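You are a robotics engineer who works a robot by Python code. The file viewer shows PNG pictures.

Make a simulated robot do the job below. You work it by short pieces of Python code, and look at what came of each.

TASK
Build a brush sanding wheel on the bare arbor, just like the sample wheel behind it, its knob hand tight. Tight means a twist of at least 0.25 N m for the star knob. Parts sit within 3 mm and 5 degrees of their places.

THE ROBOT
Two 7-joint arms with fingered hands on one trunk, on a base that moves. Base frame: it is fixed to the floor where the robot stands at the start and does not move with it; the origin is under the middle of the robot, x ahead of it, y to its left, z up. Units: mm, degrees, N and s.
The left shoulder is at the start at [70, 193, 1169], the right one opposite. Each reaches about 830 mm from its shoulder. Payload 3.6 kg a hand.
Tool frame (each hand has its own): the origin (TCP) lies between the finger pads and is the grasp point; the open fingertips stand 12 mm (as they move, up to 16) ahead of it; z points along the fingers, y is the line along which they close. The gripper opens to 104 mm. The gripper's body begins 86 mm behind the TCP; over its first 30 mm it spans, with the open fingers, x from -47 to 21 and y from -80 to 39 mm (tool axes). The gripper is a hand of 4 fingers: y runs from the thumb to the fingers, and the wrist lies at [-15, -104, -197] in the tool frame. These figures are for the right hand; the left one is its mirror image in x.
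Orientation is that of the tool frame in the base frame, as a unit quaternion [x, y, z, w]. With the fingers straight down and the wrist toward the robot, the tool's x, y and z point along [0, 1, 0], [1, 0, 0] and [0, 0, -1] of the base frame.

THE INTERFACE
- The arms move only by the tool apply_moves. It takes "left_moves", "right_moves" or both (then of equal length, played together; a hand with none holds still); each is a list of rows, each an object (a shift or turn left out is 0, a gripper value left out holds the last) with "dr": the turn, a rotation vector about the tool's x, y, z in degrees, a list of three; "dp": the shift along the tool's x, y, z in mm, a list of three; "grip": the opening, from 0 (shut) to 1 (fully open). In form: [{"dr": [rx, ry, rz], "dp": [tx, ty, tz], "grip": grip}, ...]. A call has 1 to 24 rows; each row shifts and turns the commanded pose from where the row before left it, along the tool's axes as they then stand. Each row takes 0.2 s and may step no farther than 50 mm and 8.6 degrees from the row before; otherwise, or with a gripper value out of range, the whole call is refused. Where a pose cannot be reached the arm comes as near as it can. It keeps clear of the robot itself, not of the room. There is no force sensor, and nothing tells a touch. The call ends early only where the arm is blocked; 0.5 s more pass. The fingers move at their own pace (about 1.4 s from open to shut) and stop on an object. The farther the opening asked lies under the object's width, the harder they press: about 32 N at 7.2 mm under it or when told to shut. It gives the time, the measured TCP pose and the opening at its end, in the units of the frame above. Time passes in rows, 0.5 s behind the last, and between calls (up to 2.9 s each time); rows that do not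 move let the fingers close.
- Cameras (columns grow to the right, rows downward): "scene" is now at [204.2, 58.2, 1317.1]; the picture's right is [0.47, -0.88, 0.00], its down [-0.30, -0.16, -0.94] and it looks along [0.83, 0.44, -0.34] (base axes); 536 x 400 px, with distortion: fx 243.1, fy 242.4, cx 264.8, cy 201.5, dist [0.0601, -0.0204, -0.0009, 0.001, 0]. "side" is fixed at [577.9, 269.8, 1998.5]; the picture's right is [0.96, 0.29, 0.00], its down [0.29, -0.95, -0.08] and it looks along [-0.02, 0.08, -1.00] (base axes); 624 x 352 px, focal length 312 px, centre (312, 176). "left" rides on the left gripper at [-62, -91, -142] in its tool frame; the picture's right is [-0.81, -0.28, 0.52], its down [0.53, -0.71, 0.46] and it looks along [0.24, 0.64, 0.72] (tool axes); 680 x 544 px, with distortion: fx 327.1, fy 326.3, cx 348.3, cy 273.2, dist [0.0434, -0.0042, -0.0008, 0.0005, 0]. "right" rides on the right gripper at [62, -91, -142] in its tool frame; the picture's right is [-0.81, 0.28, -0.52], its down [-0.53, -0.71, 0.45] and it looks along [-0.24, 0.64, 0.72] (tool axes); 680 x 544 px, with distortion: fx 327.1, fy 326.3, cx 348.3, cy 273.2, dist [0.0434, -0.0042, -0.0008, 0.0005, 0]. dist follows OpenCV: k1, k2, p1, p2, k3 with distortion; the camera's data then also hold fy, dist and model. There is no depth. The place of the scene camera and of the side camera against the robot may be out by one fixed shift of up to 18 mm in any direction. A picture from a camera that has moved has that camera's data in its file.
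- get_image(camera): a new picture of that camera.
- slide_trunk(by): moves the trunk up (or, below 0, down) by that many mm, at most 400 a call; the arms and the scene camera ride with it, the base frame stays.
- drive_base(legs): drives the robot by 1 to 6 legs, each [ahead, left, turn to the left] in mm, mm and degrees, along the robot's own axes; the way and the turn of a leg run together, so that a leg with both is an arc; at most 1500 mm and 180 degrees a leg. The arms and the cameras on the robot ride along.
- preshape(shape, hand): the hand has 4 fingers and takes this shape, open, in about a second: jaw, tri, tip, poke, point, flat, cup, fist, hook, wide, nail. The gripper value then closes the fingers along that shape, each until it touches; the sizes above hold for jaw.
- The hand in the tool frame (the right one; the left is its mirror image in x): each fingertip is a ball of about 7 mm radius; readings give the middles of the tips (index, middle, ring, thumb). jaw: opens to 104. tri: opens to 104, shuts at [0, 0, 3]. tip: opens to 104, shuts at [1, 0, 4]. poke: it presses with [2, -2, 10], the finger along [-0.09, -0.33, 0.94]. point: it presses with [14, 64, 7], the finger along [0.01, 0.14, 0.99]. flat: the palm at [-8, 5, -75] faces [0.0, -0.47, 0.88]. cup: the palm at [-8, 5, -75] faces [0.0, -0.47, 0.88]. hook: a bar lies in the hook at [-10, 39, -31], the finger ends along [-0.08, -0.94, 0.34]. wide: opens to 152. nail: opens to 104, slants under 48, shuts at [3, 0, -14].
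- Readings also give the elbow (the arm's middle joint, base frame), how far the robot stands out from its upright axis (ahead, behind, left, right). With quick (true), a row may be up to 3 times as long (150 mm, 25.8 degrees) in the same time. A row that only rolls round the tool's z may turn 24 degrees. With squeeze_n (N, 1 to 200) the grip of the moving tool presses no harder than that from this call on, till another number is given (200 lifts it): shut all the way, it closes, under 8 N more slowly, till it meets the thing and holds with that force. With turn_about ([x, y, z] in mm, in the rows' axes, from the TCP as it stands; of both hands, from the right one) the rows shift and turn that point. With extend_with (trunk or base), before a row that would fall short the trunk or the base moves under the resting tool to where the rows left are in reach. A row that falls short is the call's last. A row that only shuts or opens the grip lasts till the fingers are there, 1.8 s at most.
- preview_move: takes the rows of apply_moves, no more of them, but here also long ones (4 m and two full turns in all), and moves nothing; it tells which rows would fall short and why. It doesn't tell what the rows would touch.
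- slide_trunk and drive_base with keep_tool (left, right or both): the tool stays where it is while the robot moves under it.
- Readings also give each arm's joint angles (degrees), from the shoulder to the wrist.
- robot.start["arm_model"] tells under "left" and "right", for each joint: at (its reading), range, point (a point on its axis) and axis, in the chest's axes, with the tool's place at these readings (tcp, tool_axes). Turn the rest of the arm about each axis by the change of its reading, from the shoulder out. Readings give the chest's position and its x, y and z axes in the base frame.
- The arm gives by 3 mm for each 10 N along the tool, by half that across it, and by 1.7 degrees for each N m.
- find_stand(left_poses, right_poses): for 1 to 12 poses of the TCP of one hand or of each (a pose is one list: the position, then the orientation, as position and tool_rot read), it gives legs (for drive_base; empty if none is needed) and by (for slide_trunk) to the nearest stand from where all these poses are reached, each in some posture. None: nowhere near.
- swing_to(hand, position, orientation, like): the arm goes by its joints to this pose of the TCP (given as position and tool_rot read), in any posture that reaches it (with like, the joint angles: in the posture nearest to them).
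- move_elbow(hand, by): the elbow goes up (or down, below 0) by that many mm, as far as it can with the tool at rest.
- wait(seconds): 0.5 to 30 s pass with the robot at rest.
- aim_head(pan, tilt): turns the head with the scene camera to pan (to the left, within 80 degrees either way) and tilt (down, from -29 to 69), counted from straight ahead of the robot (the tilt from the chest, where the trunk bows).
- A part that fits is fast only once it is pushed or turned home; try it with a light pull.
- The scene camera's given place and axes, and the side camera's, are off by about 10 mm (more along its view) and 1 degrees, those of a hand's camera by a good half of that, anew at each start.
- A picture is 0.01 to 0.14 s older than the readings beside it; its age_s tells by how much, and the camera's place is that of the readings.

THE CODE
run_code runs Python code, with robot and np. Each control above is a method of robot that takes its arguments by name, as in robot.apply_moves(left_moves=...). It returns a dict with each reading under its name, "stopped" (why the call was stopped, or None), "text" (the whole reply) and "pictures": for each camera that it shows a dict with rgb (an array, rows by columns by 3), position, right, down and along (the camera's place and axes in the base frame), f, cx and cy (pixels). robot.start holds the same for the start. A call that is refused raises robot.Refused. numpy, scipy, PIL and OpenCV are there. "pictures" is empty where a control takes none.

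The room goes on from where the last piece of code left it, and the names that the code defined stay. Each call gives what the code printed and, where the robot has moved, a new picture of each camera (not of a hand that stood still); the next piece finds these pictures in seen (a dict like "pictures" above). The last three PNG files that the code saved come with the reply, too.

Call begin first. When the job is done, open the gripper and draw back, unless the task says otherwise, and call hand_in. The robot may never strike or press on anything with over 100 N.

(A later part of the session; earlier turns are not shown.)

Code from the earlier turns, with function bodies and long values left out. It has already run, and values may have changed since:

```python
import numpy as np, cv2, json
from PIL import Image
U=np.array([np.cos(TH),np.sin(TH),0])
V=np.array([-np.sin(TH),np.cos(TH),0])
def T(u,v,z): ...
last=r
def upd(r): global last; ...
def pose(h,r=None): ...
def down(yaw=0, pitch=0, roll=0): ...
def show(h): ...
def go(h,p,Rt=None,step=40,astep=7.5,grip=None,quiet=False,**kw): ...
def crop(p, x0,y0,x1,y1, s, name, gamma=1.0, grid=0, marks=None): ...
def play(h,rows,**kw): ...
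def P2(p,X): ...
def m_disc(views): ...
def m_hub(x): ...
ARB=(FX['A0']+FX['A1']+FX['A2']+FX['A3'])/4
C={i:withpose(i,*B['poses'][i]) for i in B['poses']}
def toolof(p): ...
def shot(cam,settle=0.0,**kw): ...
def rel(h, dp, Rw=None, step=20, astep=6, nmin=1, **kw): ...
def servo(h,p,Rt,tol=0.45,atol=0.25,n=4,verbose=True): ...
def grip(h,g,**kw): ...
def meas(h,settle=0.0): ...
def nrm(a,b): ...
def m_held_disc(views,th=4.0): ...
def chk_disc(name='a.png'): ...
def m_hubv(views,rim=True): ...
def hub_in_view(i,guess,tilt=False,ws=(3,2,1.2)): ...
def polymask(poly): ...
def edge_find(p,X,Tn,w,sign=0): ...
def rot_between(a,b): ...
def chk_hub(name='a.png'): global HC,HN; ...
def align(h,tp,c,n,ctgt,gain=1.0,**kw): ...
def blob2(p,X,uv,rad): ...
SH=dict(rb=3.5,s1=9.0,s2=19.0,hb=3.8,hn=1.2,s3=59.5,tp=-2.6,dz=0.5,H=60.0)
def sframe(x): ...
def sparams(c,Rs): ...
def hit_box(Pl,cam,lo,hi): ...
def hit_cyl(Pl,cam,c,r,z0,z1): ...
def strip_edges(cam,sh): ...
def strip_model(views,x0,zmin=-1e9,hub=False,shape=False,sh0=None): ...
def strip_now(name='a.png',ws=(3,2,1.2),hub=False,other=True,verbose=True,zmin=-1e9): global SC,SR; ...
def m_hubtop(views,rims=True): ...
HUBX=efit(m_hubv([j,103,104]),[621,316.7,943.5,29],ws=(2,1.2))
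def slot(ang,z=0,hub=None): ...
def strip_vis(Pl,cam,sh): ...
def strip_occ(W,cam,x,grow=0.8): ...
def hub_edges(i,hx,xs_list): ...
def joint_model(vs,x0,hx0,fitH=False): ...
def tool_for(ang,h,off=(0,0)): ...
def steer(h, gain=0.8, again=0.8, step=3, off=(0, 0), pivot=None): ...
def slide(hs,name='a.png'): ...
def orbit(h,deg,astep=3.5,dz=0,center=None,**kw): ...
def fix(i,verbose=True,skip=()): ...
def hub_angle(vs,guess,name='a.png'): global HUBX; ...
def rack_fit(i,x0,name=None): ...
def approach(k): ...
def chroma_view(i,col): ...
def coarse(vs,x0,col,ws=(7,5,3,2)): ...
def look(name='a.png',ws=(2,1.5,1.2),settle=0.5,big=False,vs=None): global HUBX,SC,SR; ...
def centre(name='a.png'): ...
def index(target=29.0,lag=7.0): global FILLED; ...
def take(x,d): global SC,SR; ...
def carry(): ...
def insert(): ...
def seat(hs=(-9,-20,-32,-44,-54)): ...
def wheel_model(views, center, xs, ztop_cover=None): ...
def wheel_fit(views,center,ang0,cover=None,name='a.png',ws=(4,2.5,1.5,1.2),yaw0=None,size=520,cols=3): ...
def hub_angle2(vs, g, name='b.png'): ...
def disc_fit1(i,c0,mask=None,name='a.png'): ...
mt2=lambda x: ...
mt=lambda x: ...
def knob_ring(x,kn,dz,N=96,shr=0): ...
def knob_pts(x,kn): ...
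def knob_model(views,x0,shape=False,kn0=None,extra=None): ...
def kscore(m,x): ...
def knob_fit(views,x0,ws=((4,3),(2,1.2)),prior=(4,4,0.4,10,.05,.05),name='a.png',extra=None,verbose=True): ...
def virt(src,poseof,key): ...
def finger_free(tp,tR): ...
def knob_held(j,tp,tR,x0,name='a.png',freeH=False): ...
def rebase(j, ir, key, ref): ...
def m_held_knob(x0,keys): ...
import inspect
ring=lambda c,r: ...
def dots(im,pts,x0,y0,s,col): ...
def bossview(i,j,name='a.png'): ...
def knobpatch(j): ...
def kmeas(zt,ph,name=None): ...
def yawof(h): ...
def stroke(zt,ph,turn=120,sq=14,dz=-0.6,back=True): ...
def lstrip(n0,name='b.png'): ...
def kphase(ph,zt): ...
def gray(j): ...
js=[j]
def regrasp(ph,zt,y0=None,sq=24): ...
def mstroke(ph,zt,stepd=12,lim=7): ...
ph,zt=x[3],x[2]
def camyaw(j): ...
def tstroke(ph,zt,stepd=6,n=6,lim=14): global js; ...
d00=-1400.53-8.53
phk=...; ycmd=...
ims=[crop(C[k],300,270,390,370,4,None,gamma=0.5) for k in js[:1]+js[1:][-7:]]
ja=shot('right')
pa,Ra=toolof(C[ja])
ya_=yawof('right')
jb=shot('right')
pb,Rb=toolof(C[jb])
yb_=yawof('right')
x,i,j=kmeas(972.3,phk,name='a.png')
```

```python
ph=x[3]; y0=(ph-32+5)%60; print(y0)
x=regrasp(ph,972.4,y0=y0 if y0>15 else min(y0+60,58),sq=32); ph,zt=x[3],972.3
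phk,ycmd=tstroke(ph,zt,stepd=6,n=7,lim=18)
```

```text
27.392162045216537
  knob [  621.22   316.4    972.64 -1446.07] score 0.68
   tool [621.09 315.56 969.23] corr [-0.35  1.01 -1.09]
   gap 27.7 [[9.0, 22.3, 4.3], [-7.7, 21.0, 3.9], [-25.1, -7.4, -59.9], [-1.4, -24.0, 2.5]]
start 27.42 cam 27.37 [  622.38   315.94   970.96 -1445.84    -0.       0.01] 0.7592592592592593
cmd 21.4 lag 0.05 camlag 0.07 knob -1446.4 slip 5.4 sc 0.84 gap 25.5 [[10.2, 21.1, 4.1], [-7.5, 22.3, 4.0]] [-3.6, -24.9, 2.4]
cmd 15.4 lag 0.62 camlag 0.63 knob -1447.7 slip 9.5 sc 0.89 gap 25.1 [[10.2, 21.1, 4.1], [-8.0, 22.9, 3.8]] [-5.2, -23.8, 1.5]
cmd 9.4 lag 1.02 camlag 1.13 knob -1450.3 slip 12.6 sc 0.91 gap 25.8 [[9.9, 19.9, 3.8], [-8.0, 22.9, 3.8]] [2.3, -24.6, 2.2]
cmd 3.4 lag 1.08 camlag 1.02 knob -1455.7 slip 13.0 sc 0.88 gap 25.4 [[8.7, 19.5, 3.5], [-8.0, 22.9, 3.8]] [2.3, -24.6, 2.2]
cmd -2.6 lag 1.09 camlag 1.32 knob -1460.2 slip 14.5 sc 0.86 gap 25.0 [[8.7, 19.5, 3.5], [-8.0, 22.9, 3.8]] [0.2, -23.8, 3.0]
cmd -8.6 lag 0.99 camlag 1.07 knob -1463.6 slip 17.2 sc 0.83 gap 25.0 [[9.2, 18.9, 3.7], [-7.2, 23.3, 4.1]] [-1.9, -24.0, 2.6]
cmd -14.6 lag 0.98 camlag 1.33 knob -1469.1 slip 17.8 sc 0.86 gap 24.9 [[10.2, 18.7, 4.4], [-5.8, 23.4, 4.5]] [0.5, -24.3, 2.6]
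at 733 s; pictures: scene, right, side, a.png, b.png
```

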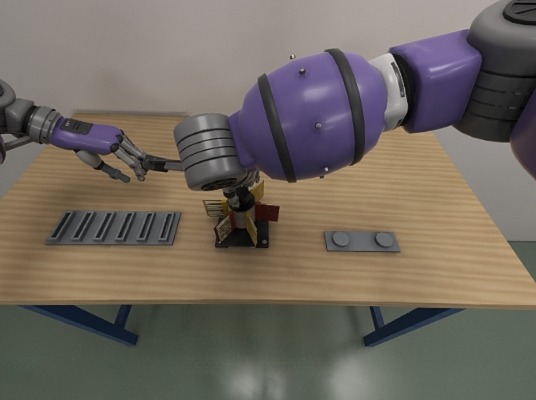

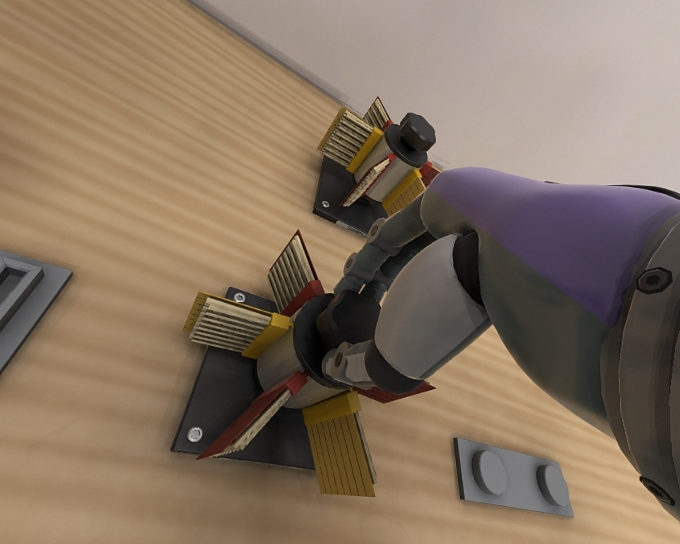

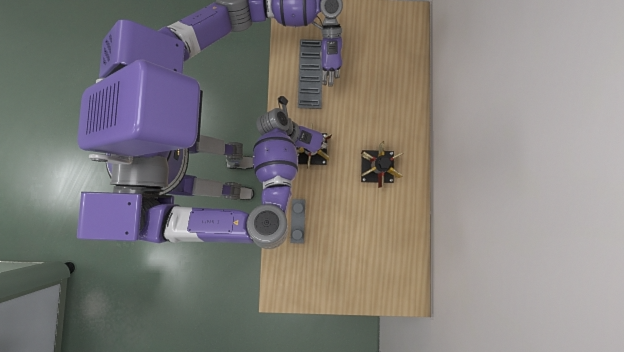

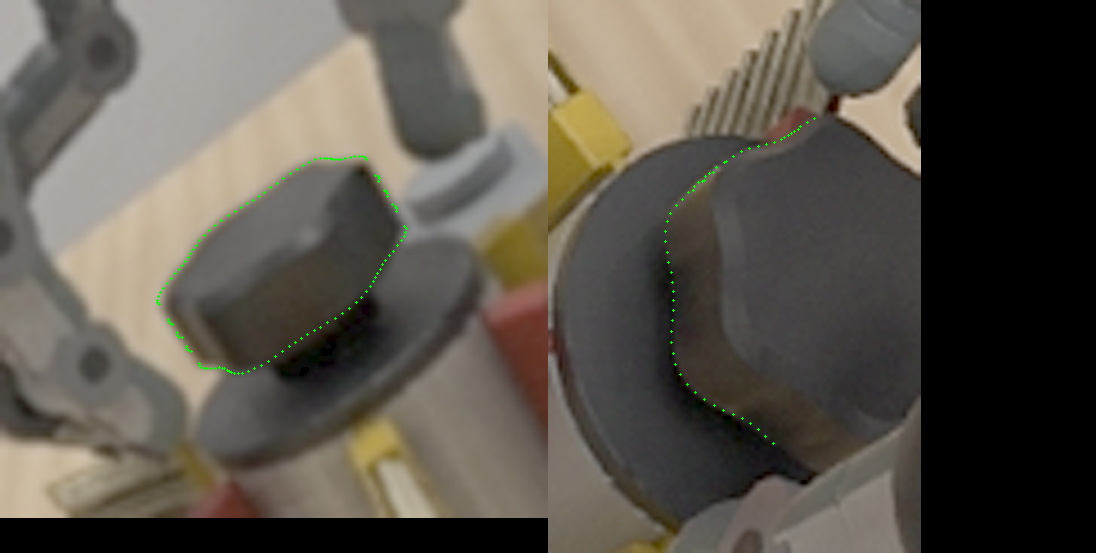

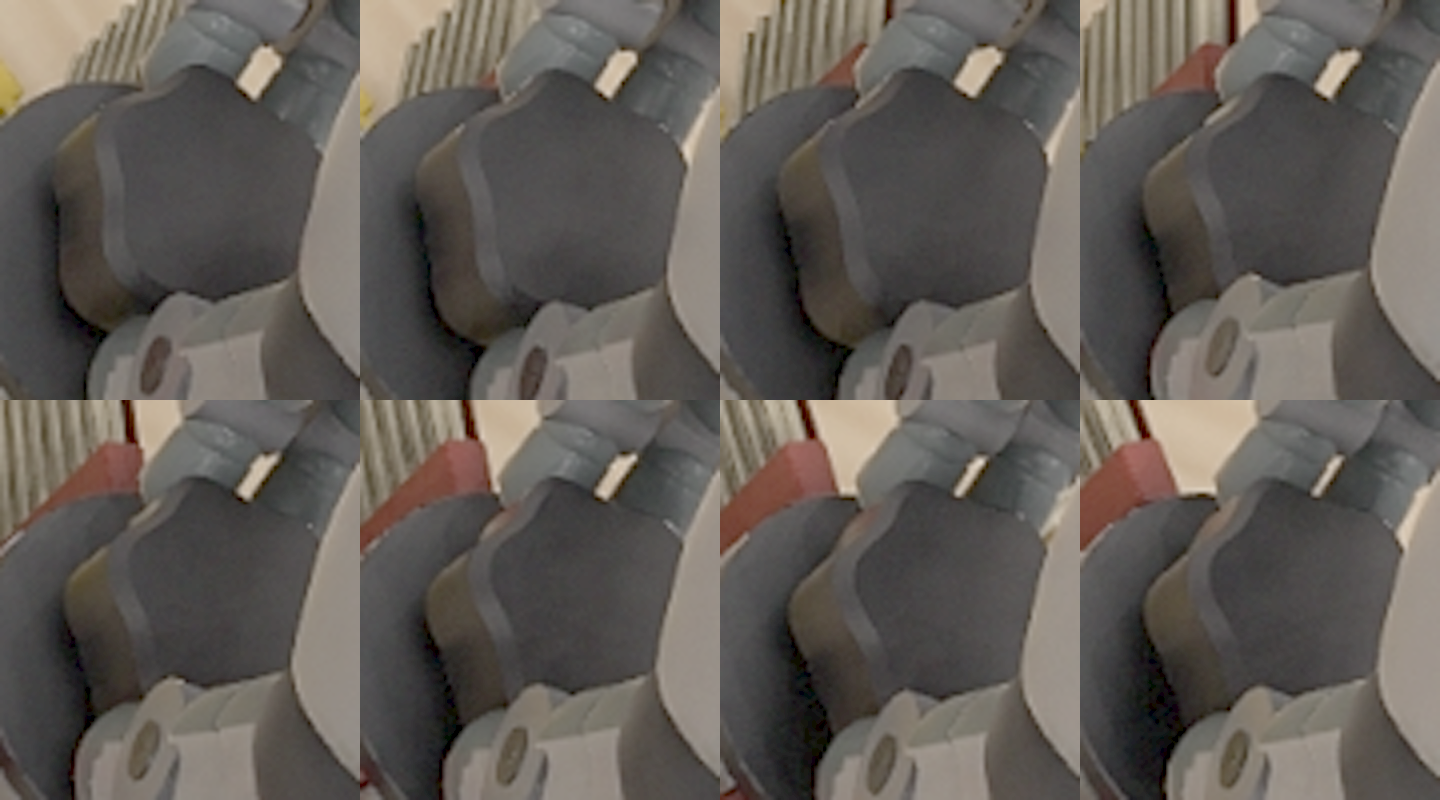

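```python
ja=shot('right'); pa,Ra=toolof(C[ja]); ya_=yawof('right')
play('right',[{'grip':0.58}]); upd(robot.wait(seconds=0.5))
jb=shot('right'); pb,Rb=toolof(C[jb]); yb_=yawof('right')
print('reading yaw',ya_,yb_,'cam',camyaw(ja),camyaw(jb),'rotvec',np.degrees((Rb*Ra.inv()).as_rotvec()),'dp tool',Ra.inv().apply(pb-pa))
x,i,j=kmeas(972.3,phk,name='a.png')
lstrip(i-30,'c.png')
```

```text
fix 466 right ['A0', 'A1', 'S0'] [-0.72 -0.84 -0.41 -0.11  0.03  0.11] res 0.27
fix 467 right ['A0', 'A1', 'S0'] [ 0.11  0.01 -0.98 -0.01  0.01  0.08] res 0.25
reading yaw -13.599738328350337 -14.326831685609719 cam -13.297474442195593 -14.276669800733728 rotvec [-0.09 -0.01 -0.98] dp tool [-1.77  0.08 -0.15]
  knob [  621.35   316.71   972.55 -1467.67] score 0.78
at 735 s; pictures: scene, right, side, a.png, c.png
```

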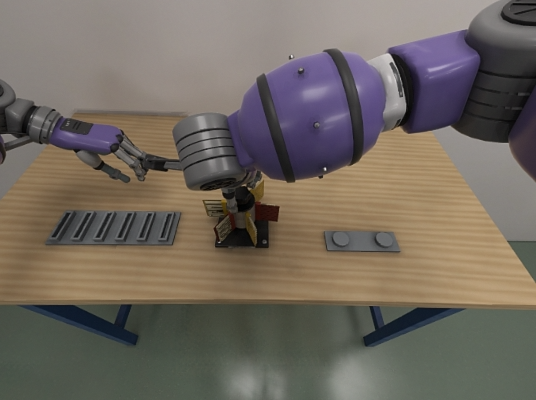

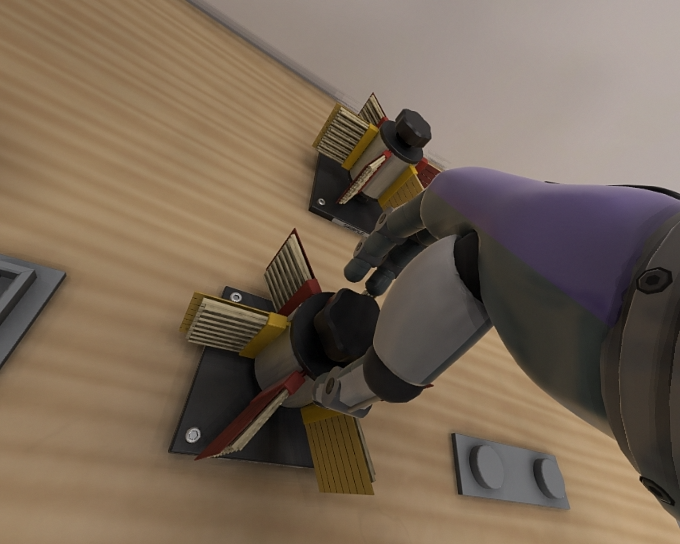

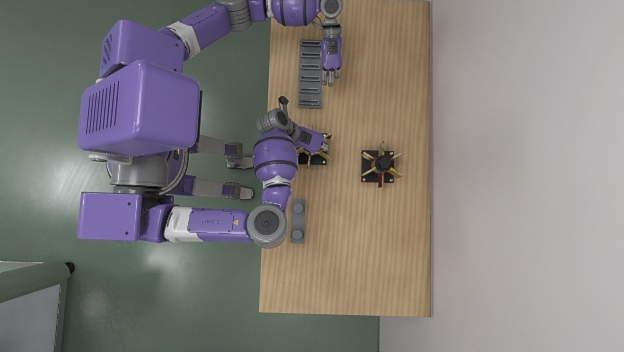

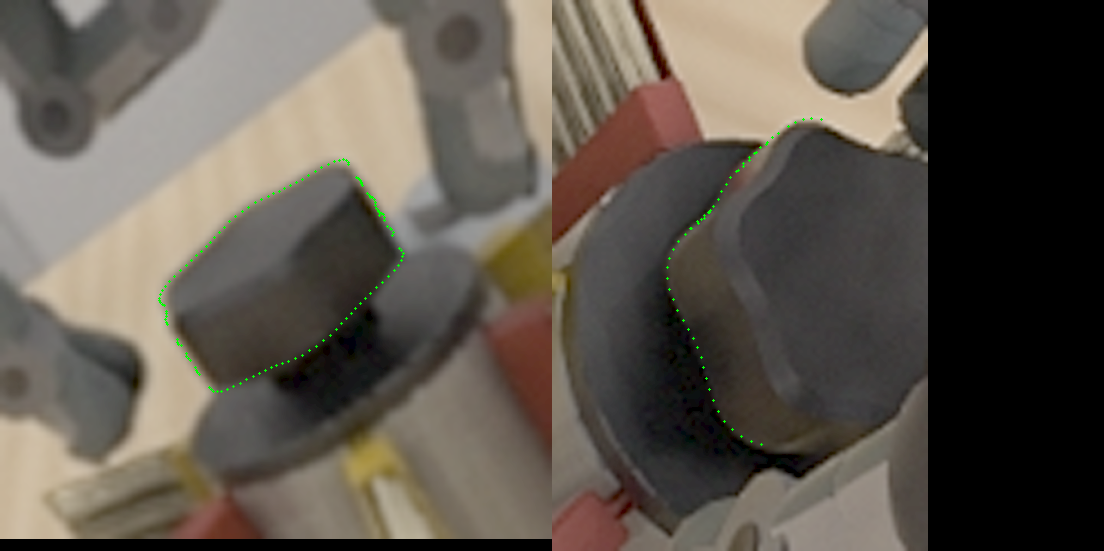

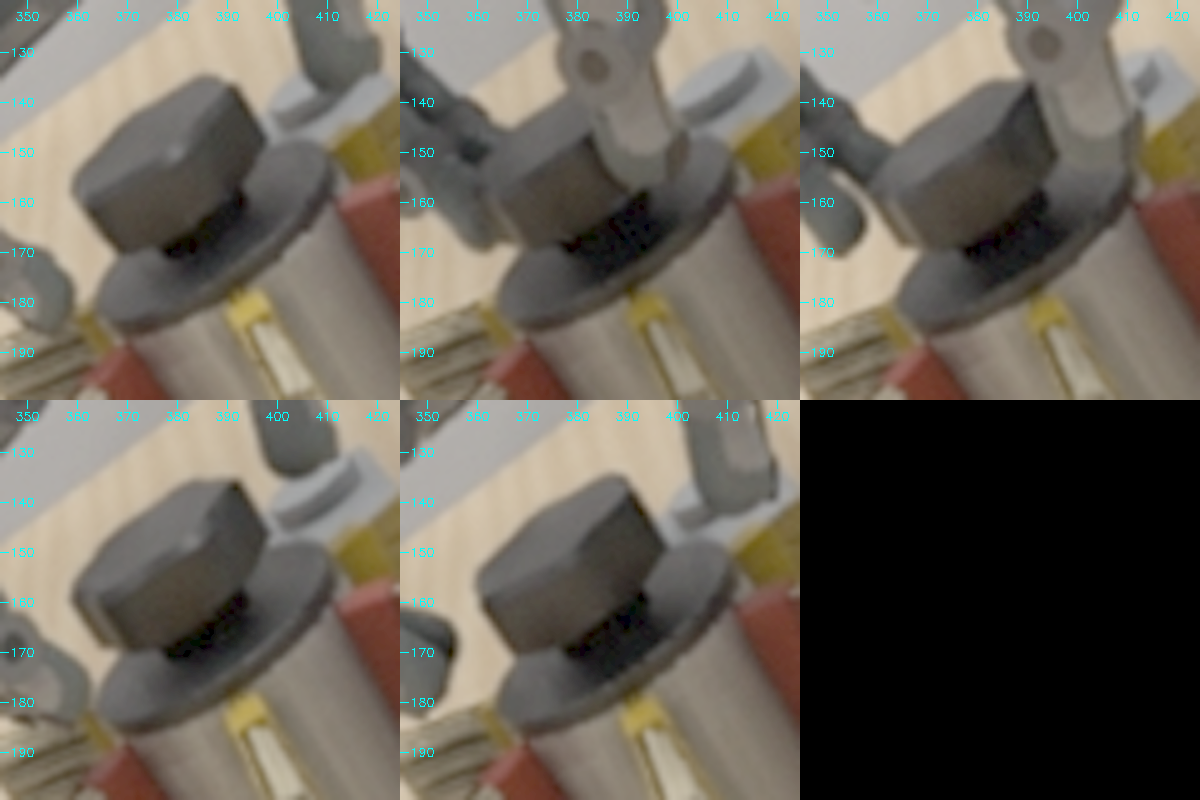

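```python
ph=x[3]; y0=(ph-32+8)%60; print(y0)
x=regrasp(ph,972.4,y0=y0 if y0>15 else min(y0+60,58),sq=32); ph,zt=x[3],972.3
phk,ycmd=tstroke(ph,zt,stepd=5,n=6,lim=20)
ja=shot('right'); pa,Ra=toolof(C[ja]); ya_=yawof('right')
play('right',[{'grip':0.62}]); upd(robot.wait(seconds=0.5))
jb=shot('right'); pb,Rb=toolof(C[jb]); yb_=yawof('right')
print('reading yaw',ya_,yb_,'cam',camyaw(ja),camyaw(jb),'rotvec',np.degrees((Rb*Ra.inv()).as_rotvec()),'dp tool',Ra.inv().apply(pb-pa))
x,i,j=kmeas(972.3,phk,name='a.png')
```

```text
8.329030381982875
  knob [  621.46   316.97   971.76 -1468.66] score 0.62
   tool [619.47 316.79 967.33] corr [ 1.54  0.25 -0.07]
   gap 27.7 [[7.8, 21.8, 4.8], [-8.0, 21.3, 2.6], [-25.5, -7.1, -60.1], [1.4, -24.2, 3.3]]
start 57.90 cam 57.77 [  623.6    318.81   968.68 -1467.39     0.      -0.  ] 0.7857142857142857
cmd 52.9 lag 0.12 camlag 0.39 knob -1467.1 slip 5.2 sc 0.90 gap 25.9 [[8.5, 21.4, 4.0], [-9.1, 23.1, 4.1]] [-0.6, -22.9, 3.2]
cmd 47.9 lag 0.33 camlag 0.49 knob -1468.0 slip 9.0 sc 0.90 gap 25.5 [[8.5, 21.4, 4.0], [-9.1, 23.1, 4.1]] [-4.1, -23.5, 3.6]
cmd 42.9 lag 0.47 camlag 0.55 knob -1469.7 slip 12.3 sc 0.85 gap 25.2 [[10.4, 20.9, 4.5], [-10.1, 22.9, 4.3]] [-5.5, -22.7, 1.8]
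cmd 37.9 lag 0.80 camlag 0.92 knob -1471.6 slip 15.0 sc 0.83 gap 24.4 [[11.2, 21.0, 4.3], [-10.0, 21.3, 4.1]] [-5.5, -22.7, 1.8]
cmd 32.9 lag 0.83 camlag 0.94 knob -1483.1 slip 8.5 sc 0.85 gap 25.0 [[7.8, 21.4, 4.4], [-11.0, 22.2, 3.8]] [3.2, -23.4, 3.4]
cmd 27.9 lag 1.00 camlag 1.14 knob -1483.9 slip 12.5 sc 0.84 gap 24.4 [[8.6, 22.5, 4.2], [-10.6, 22.4, 4.2]] [2.5, -22.6, 3.0]
fix 479 right ['S3'] [-0.15 -0.1  -0.19 -0.01  0.05 -0.02] res 0.02
fix 480 right [] [0. 0. 0. 0. 0. 0.] res None
reading yaw 28.90414642254851 27.670856189687253 cam 28.913064388840784 27.840617182476066 rotvec [-0.17 -0.04 -1.07] dp tool [-2.92 -0.5  -0.94]
  knob [  620.73   316.9    972.47 -1482.72] score 0.64
at 747 s; pictures: scene, right, side, b.png, a.png
```

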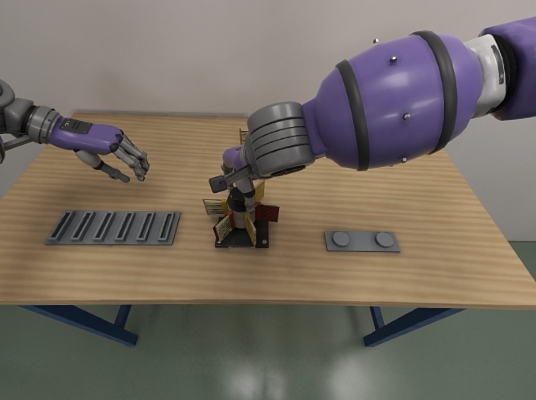

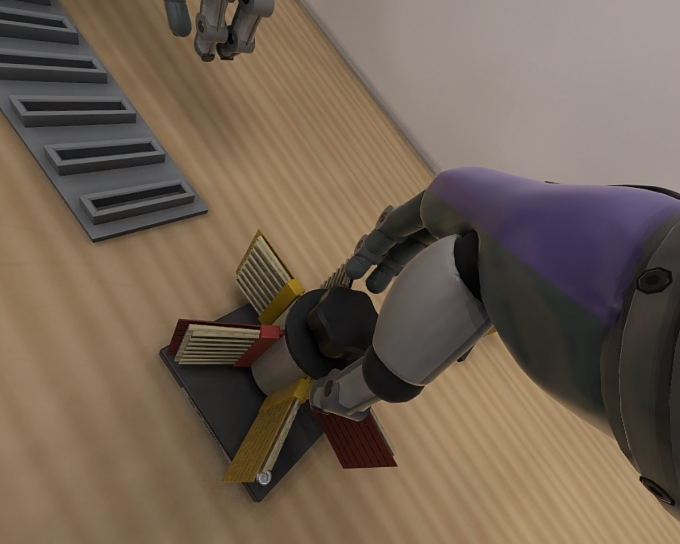

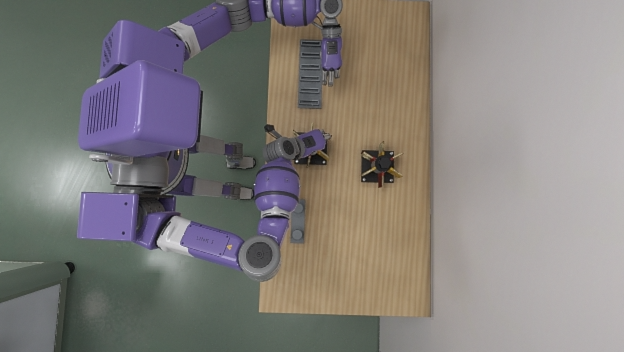

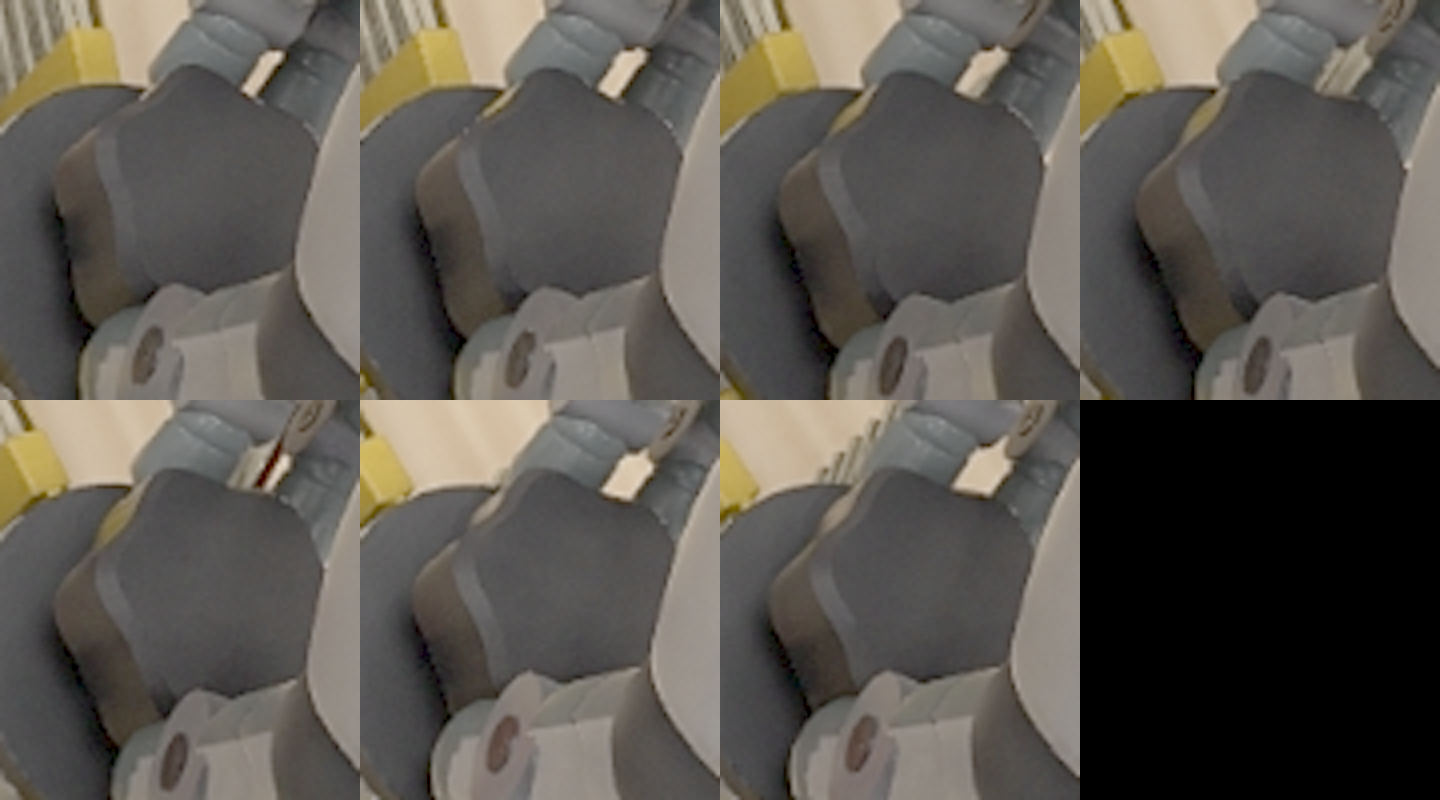

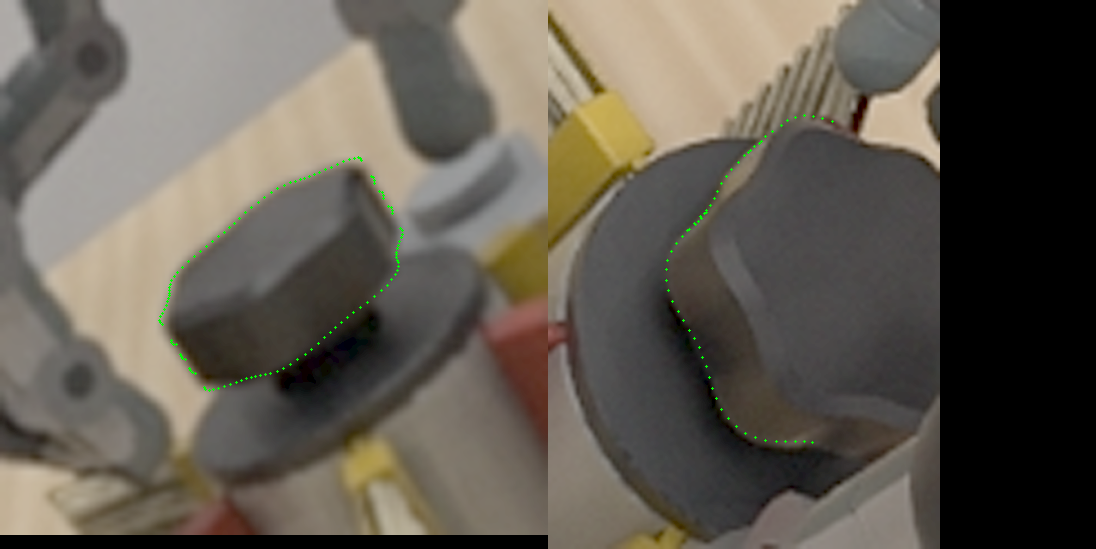

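```python
rel('right',[0,0,45],step=15); show('right')
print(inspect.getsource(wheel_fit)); print(SH); print(HUBX)
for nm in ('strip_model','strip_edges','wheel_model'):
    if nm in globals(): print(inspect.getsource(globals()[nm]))
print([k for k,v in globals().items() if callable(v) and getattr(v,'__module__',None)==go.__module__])
```

```text
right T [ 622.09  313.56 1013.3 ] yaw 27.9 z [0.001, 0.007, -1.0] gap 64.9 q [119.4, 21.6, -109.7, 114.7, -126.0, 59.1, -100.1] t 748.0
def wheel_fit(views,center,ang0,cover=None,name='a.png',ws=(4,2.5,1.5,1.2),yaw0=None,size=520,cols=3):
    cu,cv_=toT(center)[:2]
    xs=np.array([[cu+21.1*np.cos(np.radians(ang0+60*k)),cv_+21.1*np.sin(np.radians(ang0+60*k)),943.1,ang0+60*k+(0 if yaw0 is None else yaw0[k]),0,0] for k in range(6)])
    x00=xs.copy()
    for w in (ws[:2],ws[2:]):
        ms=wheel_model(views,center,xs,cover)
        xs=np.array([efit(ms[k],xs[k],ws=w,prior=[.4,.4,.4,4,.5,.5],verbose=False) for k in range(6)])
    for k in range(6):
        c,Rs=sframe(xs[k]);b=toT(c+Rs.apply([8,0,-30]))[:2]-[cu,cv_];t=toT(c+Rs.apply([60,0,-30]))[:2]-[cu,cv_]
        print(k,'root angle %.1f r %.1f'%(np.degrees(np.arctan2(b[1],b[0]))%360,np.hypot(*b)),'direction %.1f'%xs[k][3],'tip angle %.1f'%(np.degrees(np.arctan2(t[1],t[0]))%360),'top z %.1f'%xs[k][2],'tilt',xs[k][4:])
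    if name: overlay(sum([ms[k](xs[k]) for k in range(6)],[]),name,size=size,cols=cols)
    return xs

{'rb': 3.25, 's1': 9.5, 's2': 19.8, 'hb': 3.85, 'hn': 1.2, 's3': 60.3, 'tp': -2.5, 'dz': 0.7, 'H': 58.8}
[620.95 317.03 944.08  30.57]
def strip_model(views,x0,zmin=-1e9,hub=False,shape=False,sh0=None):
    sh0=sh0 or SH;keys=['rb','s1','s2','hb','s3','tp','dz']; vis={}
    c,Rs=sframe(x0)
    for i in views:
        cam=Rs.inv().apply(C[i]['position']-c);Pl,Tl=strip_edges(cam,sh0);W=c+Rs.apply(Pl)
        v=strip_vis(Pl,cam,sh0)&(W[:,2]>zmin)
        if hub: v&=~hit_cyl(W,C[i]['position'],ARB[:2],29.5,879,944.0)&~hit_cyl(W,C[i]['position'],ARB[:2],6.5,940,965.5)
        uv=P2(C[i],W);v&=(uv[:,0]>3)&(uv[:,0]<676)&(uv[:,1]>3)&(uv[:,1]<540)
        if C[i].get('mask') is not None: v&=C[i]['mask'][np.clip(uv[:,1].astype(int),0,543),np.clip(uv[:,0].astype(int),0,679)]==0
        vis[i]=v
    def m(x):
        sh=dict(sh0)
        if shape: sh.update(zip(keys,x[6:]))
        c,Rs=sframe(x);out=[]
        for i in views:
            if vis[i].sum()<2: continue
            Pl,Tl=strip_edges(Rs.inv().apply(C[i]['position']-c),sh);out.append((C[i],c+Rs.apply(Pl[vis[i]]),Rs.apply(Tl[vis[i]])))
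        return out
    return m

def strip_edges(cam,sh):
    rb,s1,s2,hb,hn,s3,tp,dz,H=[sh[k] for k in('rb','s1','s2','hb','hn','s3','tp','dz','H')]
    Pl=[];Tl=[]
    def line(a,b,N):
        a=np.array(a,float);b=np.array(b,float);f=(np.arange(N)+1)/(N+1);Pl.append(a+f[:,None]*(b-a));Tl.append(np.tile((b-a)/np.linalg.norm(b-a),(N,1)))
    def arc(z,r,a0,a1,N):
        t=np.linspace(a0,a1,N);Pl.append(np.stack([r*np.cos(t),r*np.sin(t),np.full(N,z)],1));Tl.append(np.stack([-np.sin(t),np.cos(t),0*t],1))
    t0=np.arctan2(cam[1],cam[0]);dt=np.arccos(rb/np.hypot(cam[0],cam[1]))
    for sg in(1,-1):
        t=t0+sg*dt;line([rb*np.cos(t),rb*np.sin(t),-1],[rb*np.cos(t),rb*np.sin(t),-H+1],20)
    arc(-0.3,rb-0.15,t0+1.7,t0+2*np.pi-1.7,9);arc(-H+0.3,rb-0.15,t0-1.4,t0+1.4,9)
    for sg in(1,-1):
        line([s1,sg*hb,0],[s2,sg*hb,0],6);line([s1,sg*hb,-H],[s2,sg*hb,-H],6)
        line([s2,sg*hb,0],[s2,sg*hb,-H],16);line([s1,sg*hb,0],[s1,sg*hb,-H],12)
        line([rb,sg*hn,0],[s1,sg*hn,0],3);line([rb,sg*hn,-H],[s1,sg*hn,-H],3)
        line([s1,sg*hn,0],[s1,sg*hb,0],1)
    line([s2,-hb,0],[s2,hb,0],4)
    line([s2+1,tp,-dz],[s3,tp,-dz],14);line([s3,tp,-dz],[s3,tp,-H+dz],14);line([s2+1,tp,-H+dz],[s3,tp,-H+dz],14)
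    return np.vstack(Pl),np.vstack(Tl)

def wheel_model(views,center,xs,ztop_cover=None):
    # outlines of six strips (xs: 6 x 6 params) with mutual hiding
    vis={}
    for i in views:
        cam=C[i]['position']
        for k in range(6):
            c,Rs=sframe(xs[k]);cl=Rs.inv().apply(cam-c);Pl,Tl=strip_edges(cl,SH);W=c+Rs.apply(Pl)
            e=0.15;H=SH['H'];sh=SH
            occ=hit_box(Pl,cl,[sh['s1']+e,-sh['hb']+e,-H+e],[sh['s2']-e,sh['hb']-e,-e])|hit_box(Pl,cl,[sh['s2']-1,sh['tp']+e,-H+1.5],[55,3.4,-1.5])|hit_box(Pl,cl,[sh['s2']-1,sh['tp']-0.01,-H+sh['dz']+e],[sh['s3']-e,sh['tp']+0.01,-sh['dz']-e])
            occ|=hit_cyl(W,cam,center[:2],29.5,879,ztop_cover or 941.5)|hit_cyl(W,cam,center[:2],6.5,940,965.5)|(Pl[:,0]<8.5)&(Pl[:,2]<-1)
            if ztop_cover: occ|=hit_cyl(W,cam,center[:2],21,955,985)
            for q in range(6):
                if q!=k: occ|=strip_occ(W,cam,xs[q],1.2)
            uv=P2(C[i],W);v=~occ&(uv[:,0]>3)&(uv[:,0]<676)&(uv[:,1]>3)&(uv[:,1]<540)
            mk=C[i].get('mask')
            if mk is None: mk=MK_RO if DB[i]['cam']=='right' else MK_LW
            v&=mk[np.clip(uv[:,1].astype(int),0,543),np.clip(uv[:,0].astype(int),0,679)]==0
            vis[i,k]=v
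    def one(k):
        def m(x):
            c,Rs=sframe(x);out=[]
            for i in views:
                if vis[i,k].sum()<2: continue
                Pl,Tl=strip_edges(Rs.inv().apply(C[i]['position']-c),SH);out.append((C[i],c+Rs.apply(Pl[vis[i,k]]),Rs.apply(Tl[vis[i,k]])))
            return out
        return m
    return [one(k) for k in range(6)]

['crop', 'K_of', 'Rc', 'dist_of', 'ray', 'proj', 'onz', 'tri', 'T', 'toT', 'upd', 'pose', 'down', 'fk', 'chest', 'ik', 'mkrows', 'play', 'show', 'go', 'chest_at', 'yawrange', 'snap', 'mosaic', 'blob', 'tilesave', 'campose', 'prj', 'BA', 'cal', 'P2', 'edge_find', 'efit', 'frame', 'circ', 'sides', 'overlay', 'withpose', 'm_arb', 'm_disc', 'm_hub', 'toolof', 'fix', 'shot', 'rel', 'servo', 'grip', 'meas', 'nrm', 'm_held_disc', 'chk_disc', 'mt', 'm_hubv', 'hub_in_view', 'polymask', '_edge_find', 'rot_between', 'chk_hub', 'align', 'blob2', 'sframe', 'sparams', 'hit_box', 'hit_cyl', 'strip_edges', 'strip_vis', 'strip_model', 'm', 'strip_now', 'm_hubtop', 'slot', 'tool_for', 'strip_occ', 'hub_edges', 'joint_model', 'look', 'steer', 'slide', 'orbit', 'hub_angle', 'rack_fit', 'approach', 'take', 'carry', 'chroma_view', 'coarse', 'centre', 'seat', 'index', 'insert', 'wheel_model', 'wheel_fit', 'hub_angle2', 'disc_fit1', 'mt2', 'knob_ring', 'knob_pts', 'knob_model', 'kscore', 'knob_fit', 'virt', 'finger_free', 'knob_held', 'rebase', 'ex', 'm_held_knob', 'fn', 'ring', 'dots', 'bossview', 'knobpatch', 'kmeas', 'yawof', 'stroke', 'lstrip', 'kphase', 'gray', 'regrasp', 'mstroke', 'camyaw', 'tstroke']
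at 748 s; pictures: scene, right, side
```

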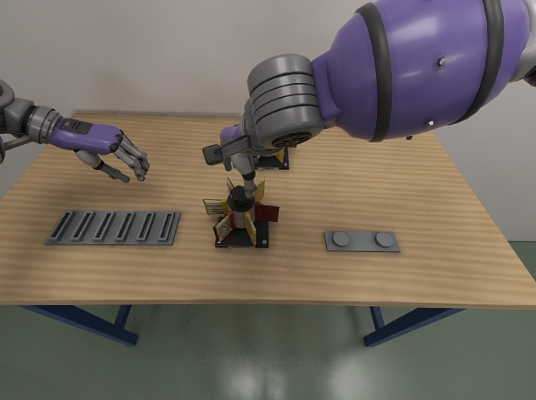

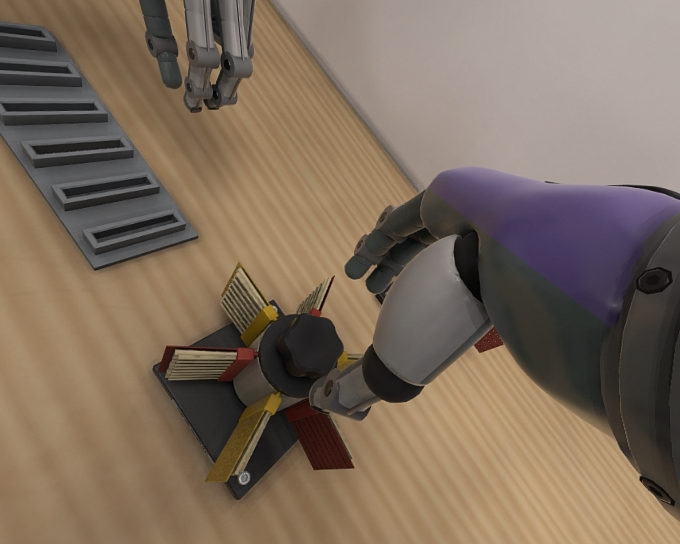

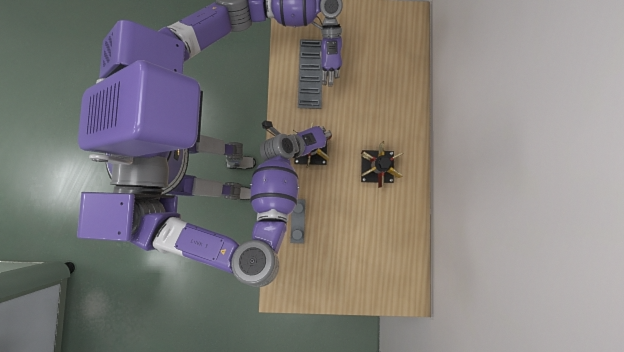

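```python
def topview(yaw,off=60,zc=1150,center=None):
    center=ARB if center is None else center
    Rt=down(yaw); co=Rt.apply([62,-91,-142]); lk=Rt.apply([-0.24,0.64,0])
    lk/=np.linalg.norm(lk); cam=center+[0,0,zc]-lk*off
    go('right',cam-co,Rt,step=25,quiet=True); return shot('right',0.5)
go('left',T(667,600,1000),step=20)
play('right',[{'grip':1.0}])
vs=[topview(y) for y in (45,-5,-50)]
ims=[]
for k in vs:
    uv=P2(C[k],np.array([ARB+[0,0,930]]))[0]
    ims.append(cv2.resize(crop(C[k],uv[0]-160,uv[1]-160,uv[0]+160,uv[1]+160,2,None,gamma=0.7),(640,640)))
Image.fromarray(np.hstack(ims)).save('b.png')
xs=wheel_fit(vs,ARB,30.0,cover=948.5,name='a.png')
```

```text
left T [ 664.66  599.15 1000.5 ] yaw -84.8 z [0.031, -0.306, -0.952] gap 21.3 q [68.2, 52.6, -31.5, 57.2, 112.7, -96.8, -87.7] t 749.1
   err [-2.34 -0.85  0.5 ] 0.11 deg
fix 483 right ['A2', 'A3', 'S3'] [-1.5   0.13 -0.06  0.01  0.06 -0.04] res 0.2
fix 484 right ['A1', 'A2', 'A3', 'S0'] [-0.65  0.38 -0.05  0.01  0.02  0.01] res 0.51
fix 485 right ['A0', 'A1', 'S0'] [ 0.37 -0.2  -0.76 -0.03 -0.03  0.03] res 0.13
0 root angle 26.1 r 28.8 direction 31.9 tip angle 29.8 top z 943.5 tilt [0.2  1.23]
1 root angle 86.6 r 28.9 direction 89.3 tip angle 88.3 top z 943.2 tilt [0.1  1.11]
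2 root angle 144.0 r 28.9 direction 153.6 tip angle 150.2 top z 943.0 tilt [-0.8   1.63]
3 root angle 206.4 r 28.8 direction 212.0 tip angle 210.0 top z 947.7 tilt [-0.84  1.88]
4 root angle 260.2 r 28.4 direction 274.6 tip angle 269.5 top z 947.3 tilt [0.7  0.58]
5 root angle 329.8 r 29.2 direction 327.2 tip angle 328.1 top z 943.5 tilt [3.93 0.09]
at 761 s; pictures: scene, right, left, side, b.png, a.png
```

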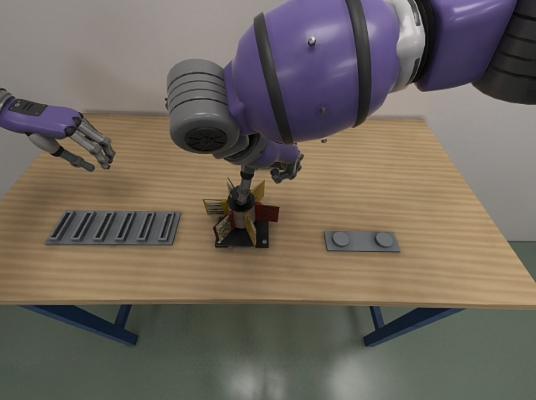

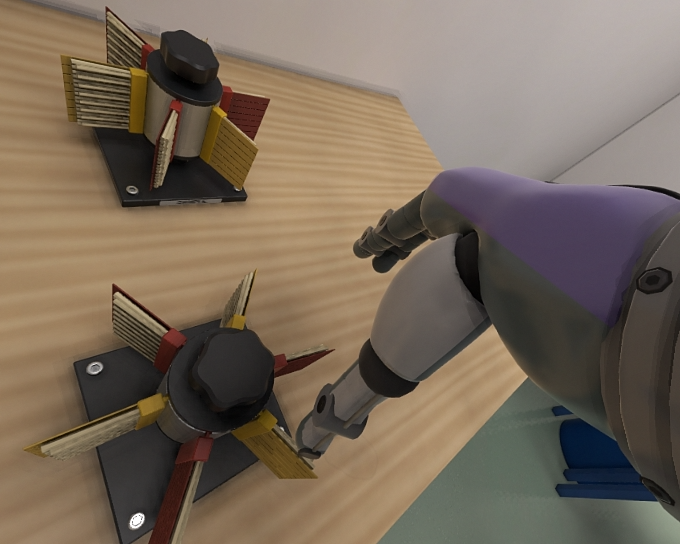

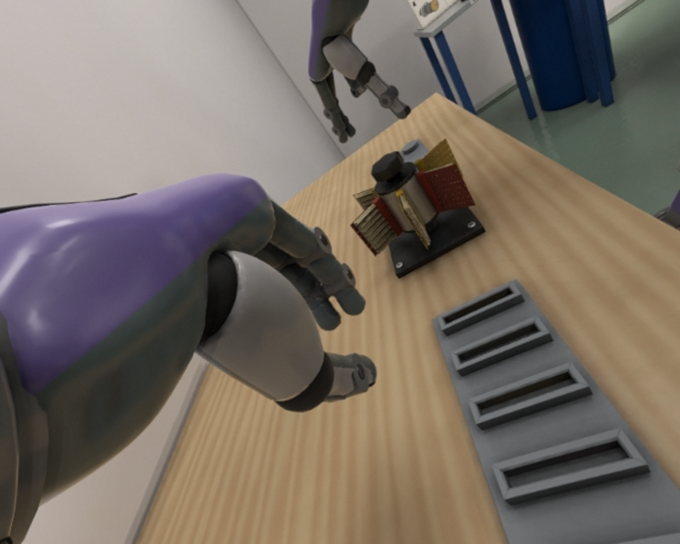

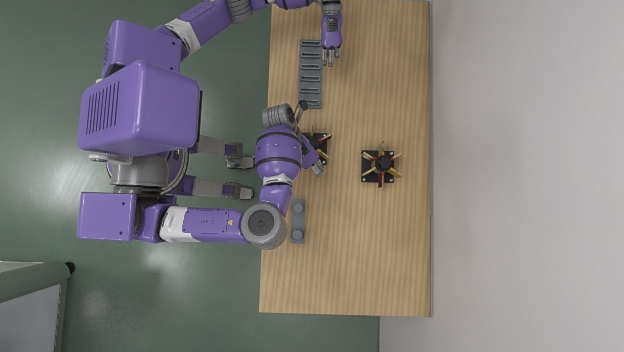

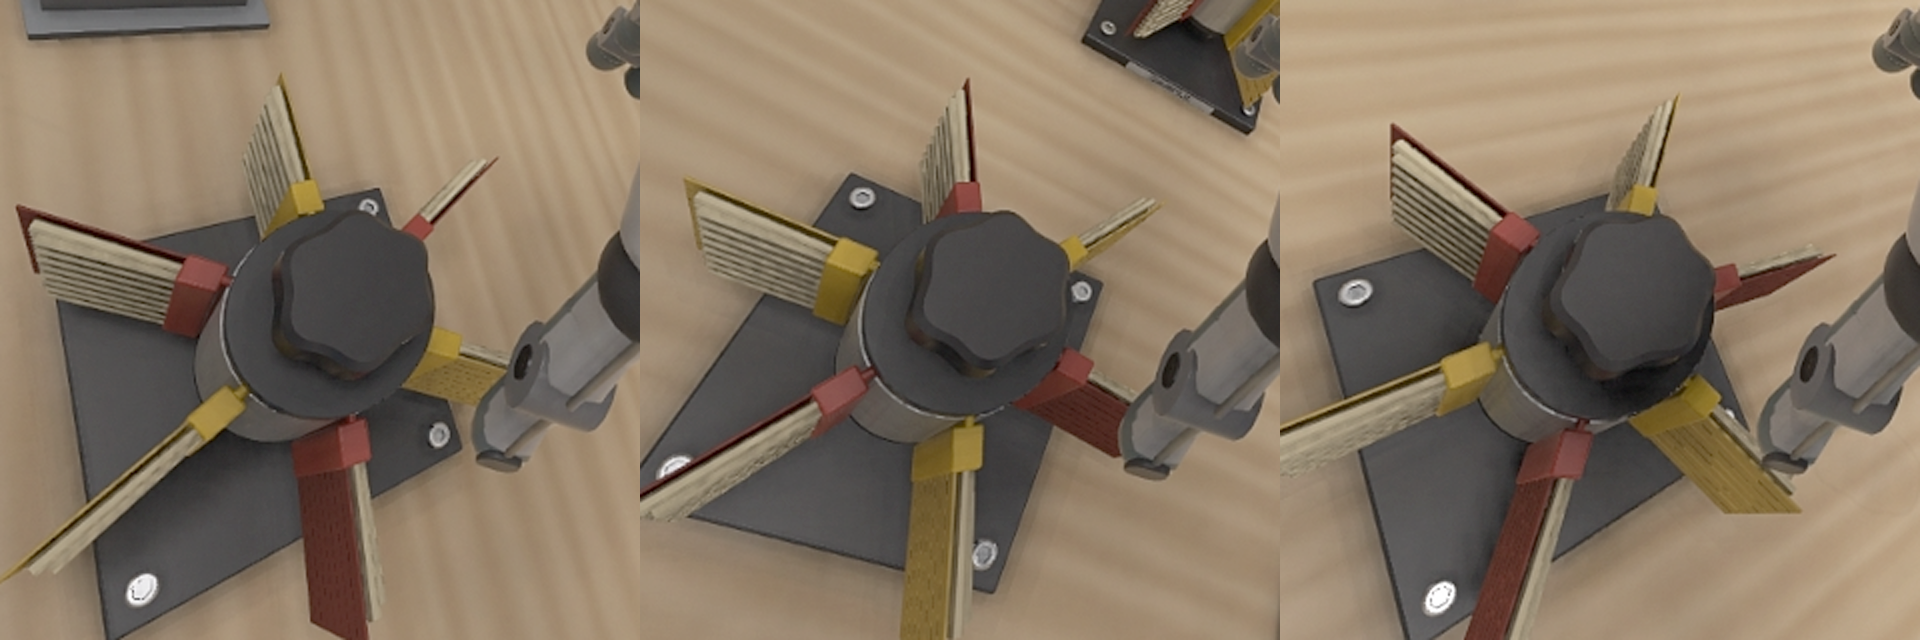

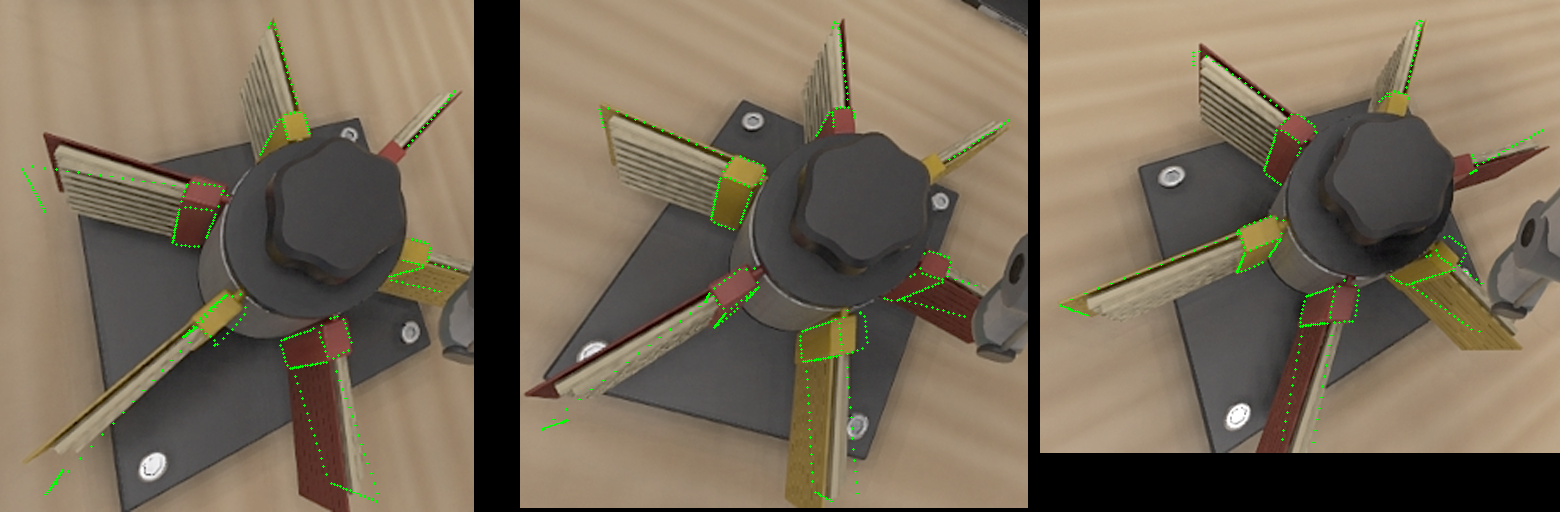

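```python
def ortho(k,center,z=943.0,Rr=95,s=5):
    g=(np.arange(2*Rr*s)+.5)/s-Rr
    X,Y=np.meshgrid(g,-g)   # X along U, Y along V
    W=center*[1,1,0]+X.reshape(-1,1)*U+Y.reshape(-1,1)*V+[0,0,z]
    uv=P2(C[k],W).reshape(len(g),len(g),2).astype(np.float32)
    im=cv2.remap(C[k]['rgb'],uv[...,0],uv[...,1],cv2.INTER_CUBIC)
    return np.ascontiguousarray((255*(im/255.)**0.7).astype(np.uint8))
def rays(im,a0,Rr=95,s=5,col=(0,255,0)):
    c=Rr*s
    for q in range(6):
        a=np.radians(a0+60*q)
        for r in np.arange(22,90,3): cv2.circle(im,(int(c+r*s*np.cos(a)),int(c-r*s*np.sin(a))),1,col,-1)
    return im
for k,nm in zip(vs,('a.png','b.png','c.png')):
    Image.fromarray(rays(ortho(k,ARB),30.4)).save(nm)
```

```text
at 761 s; pictures: a.png, b.png, c.png
```

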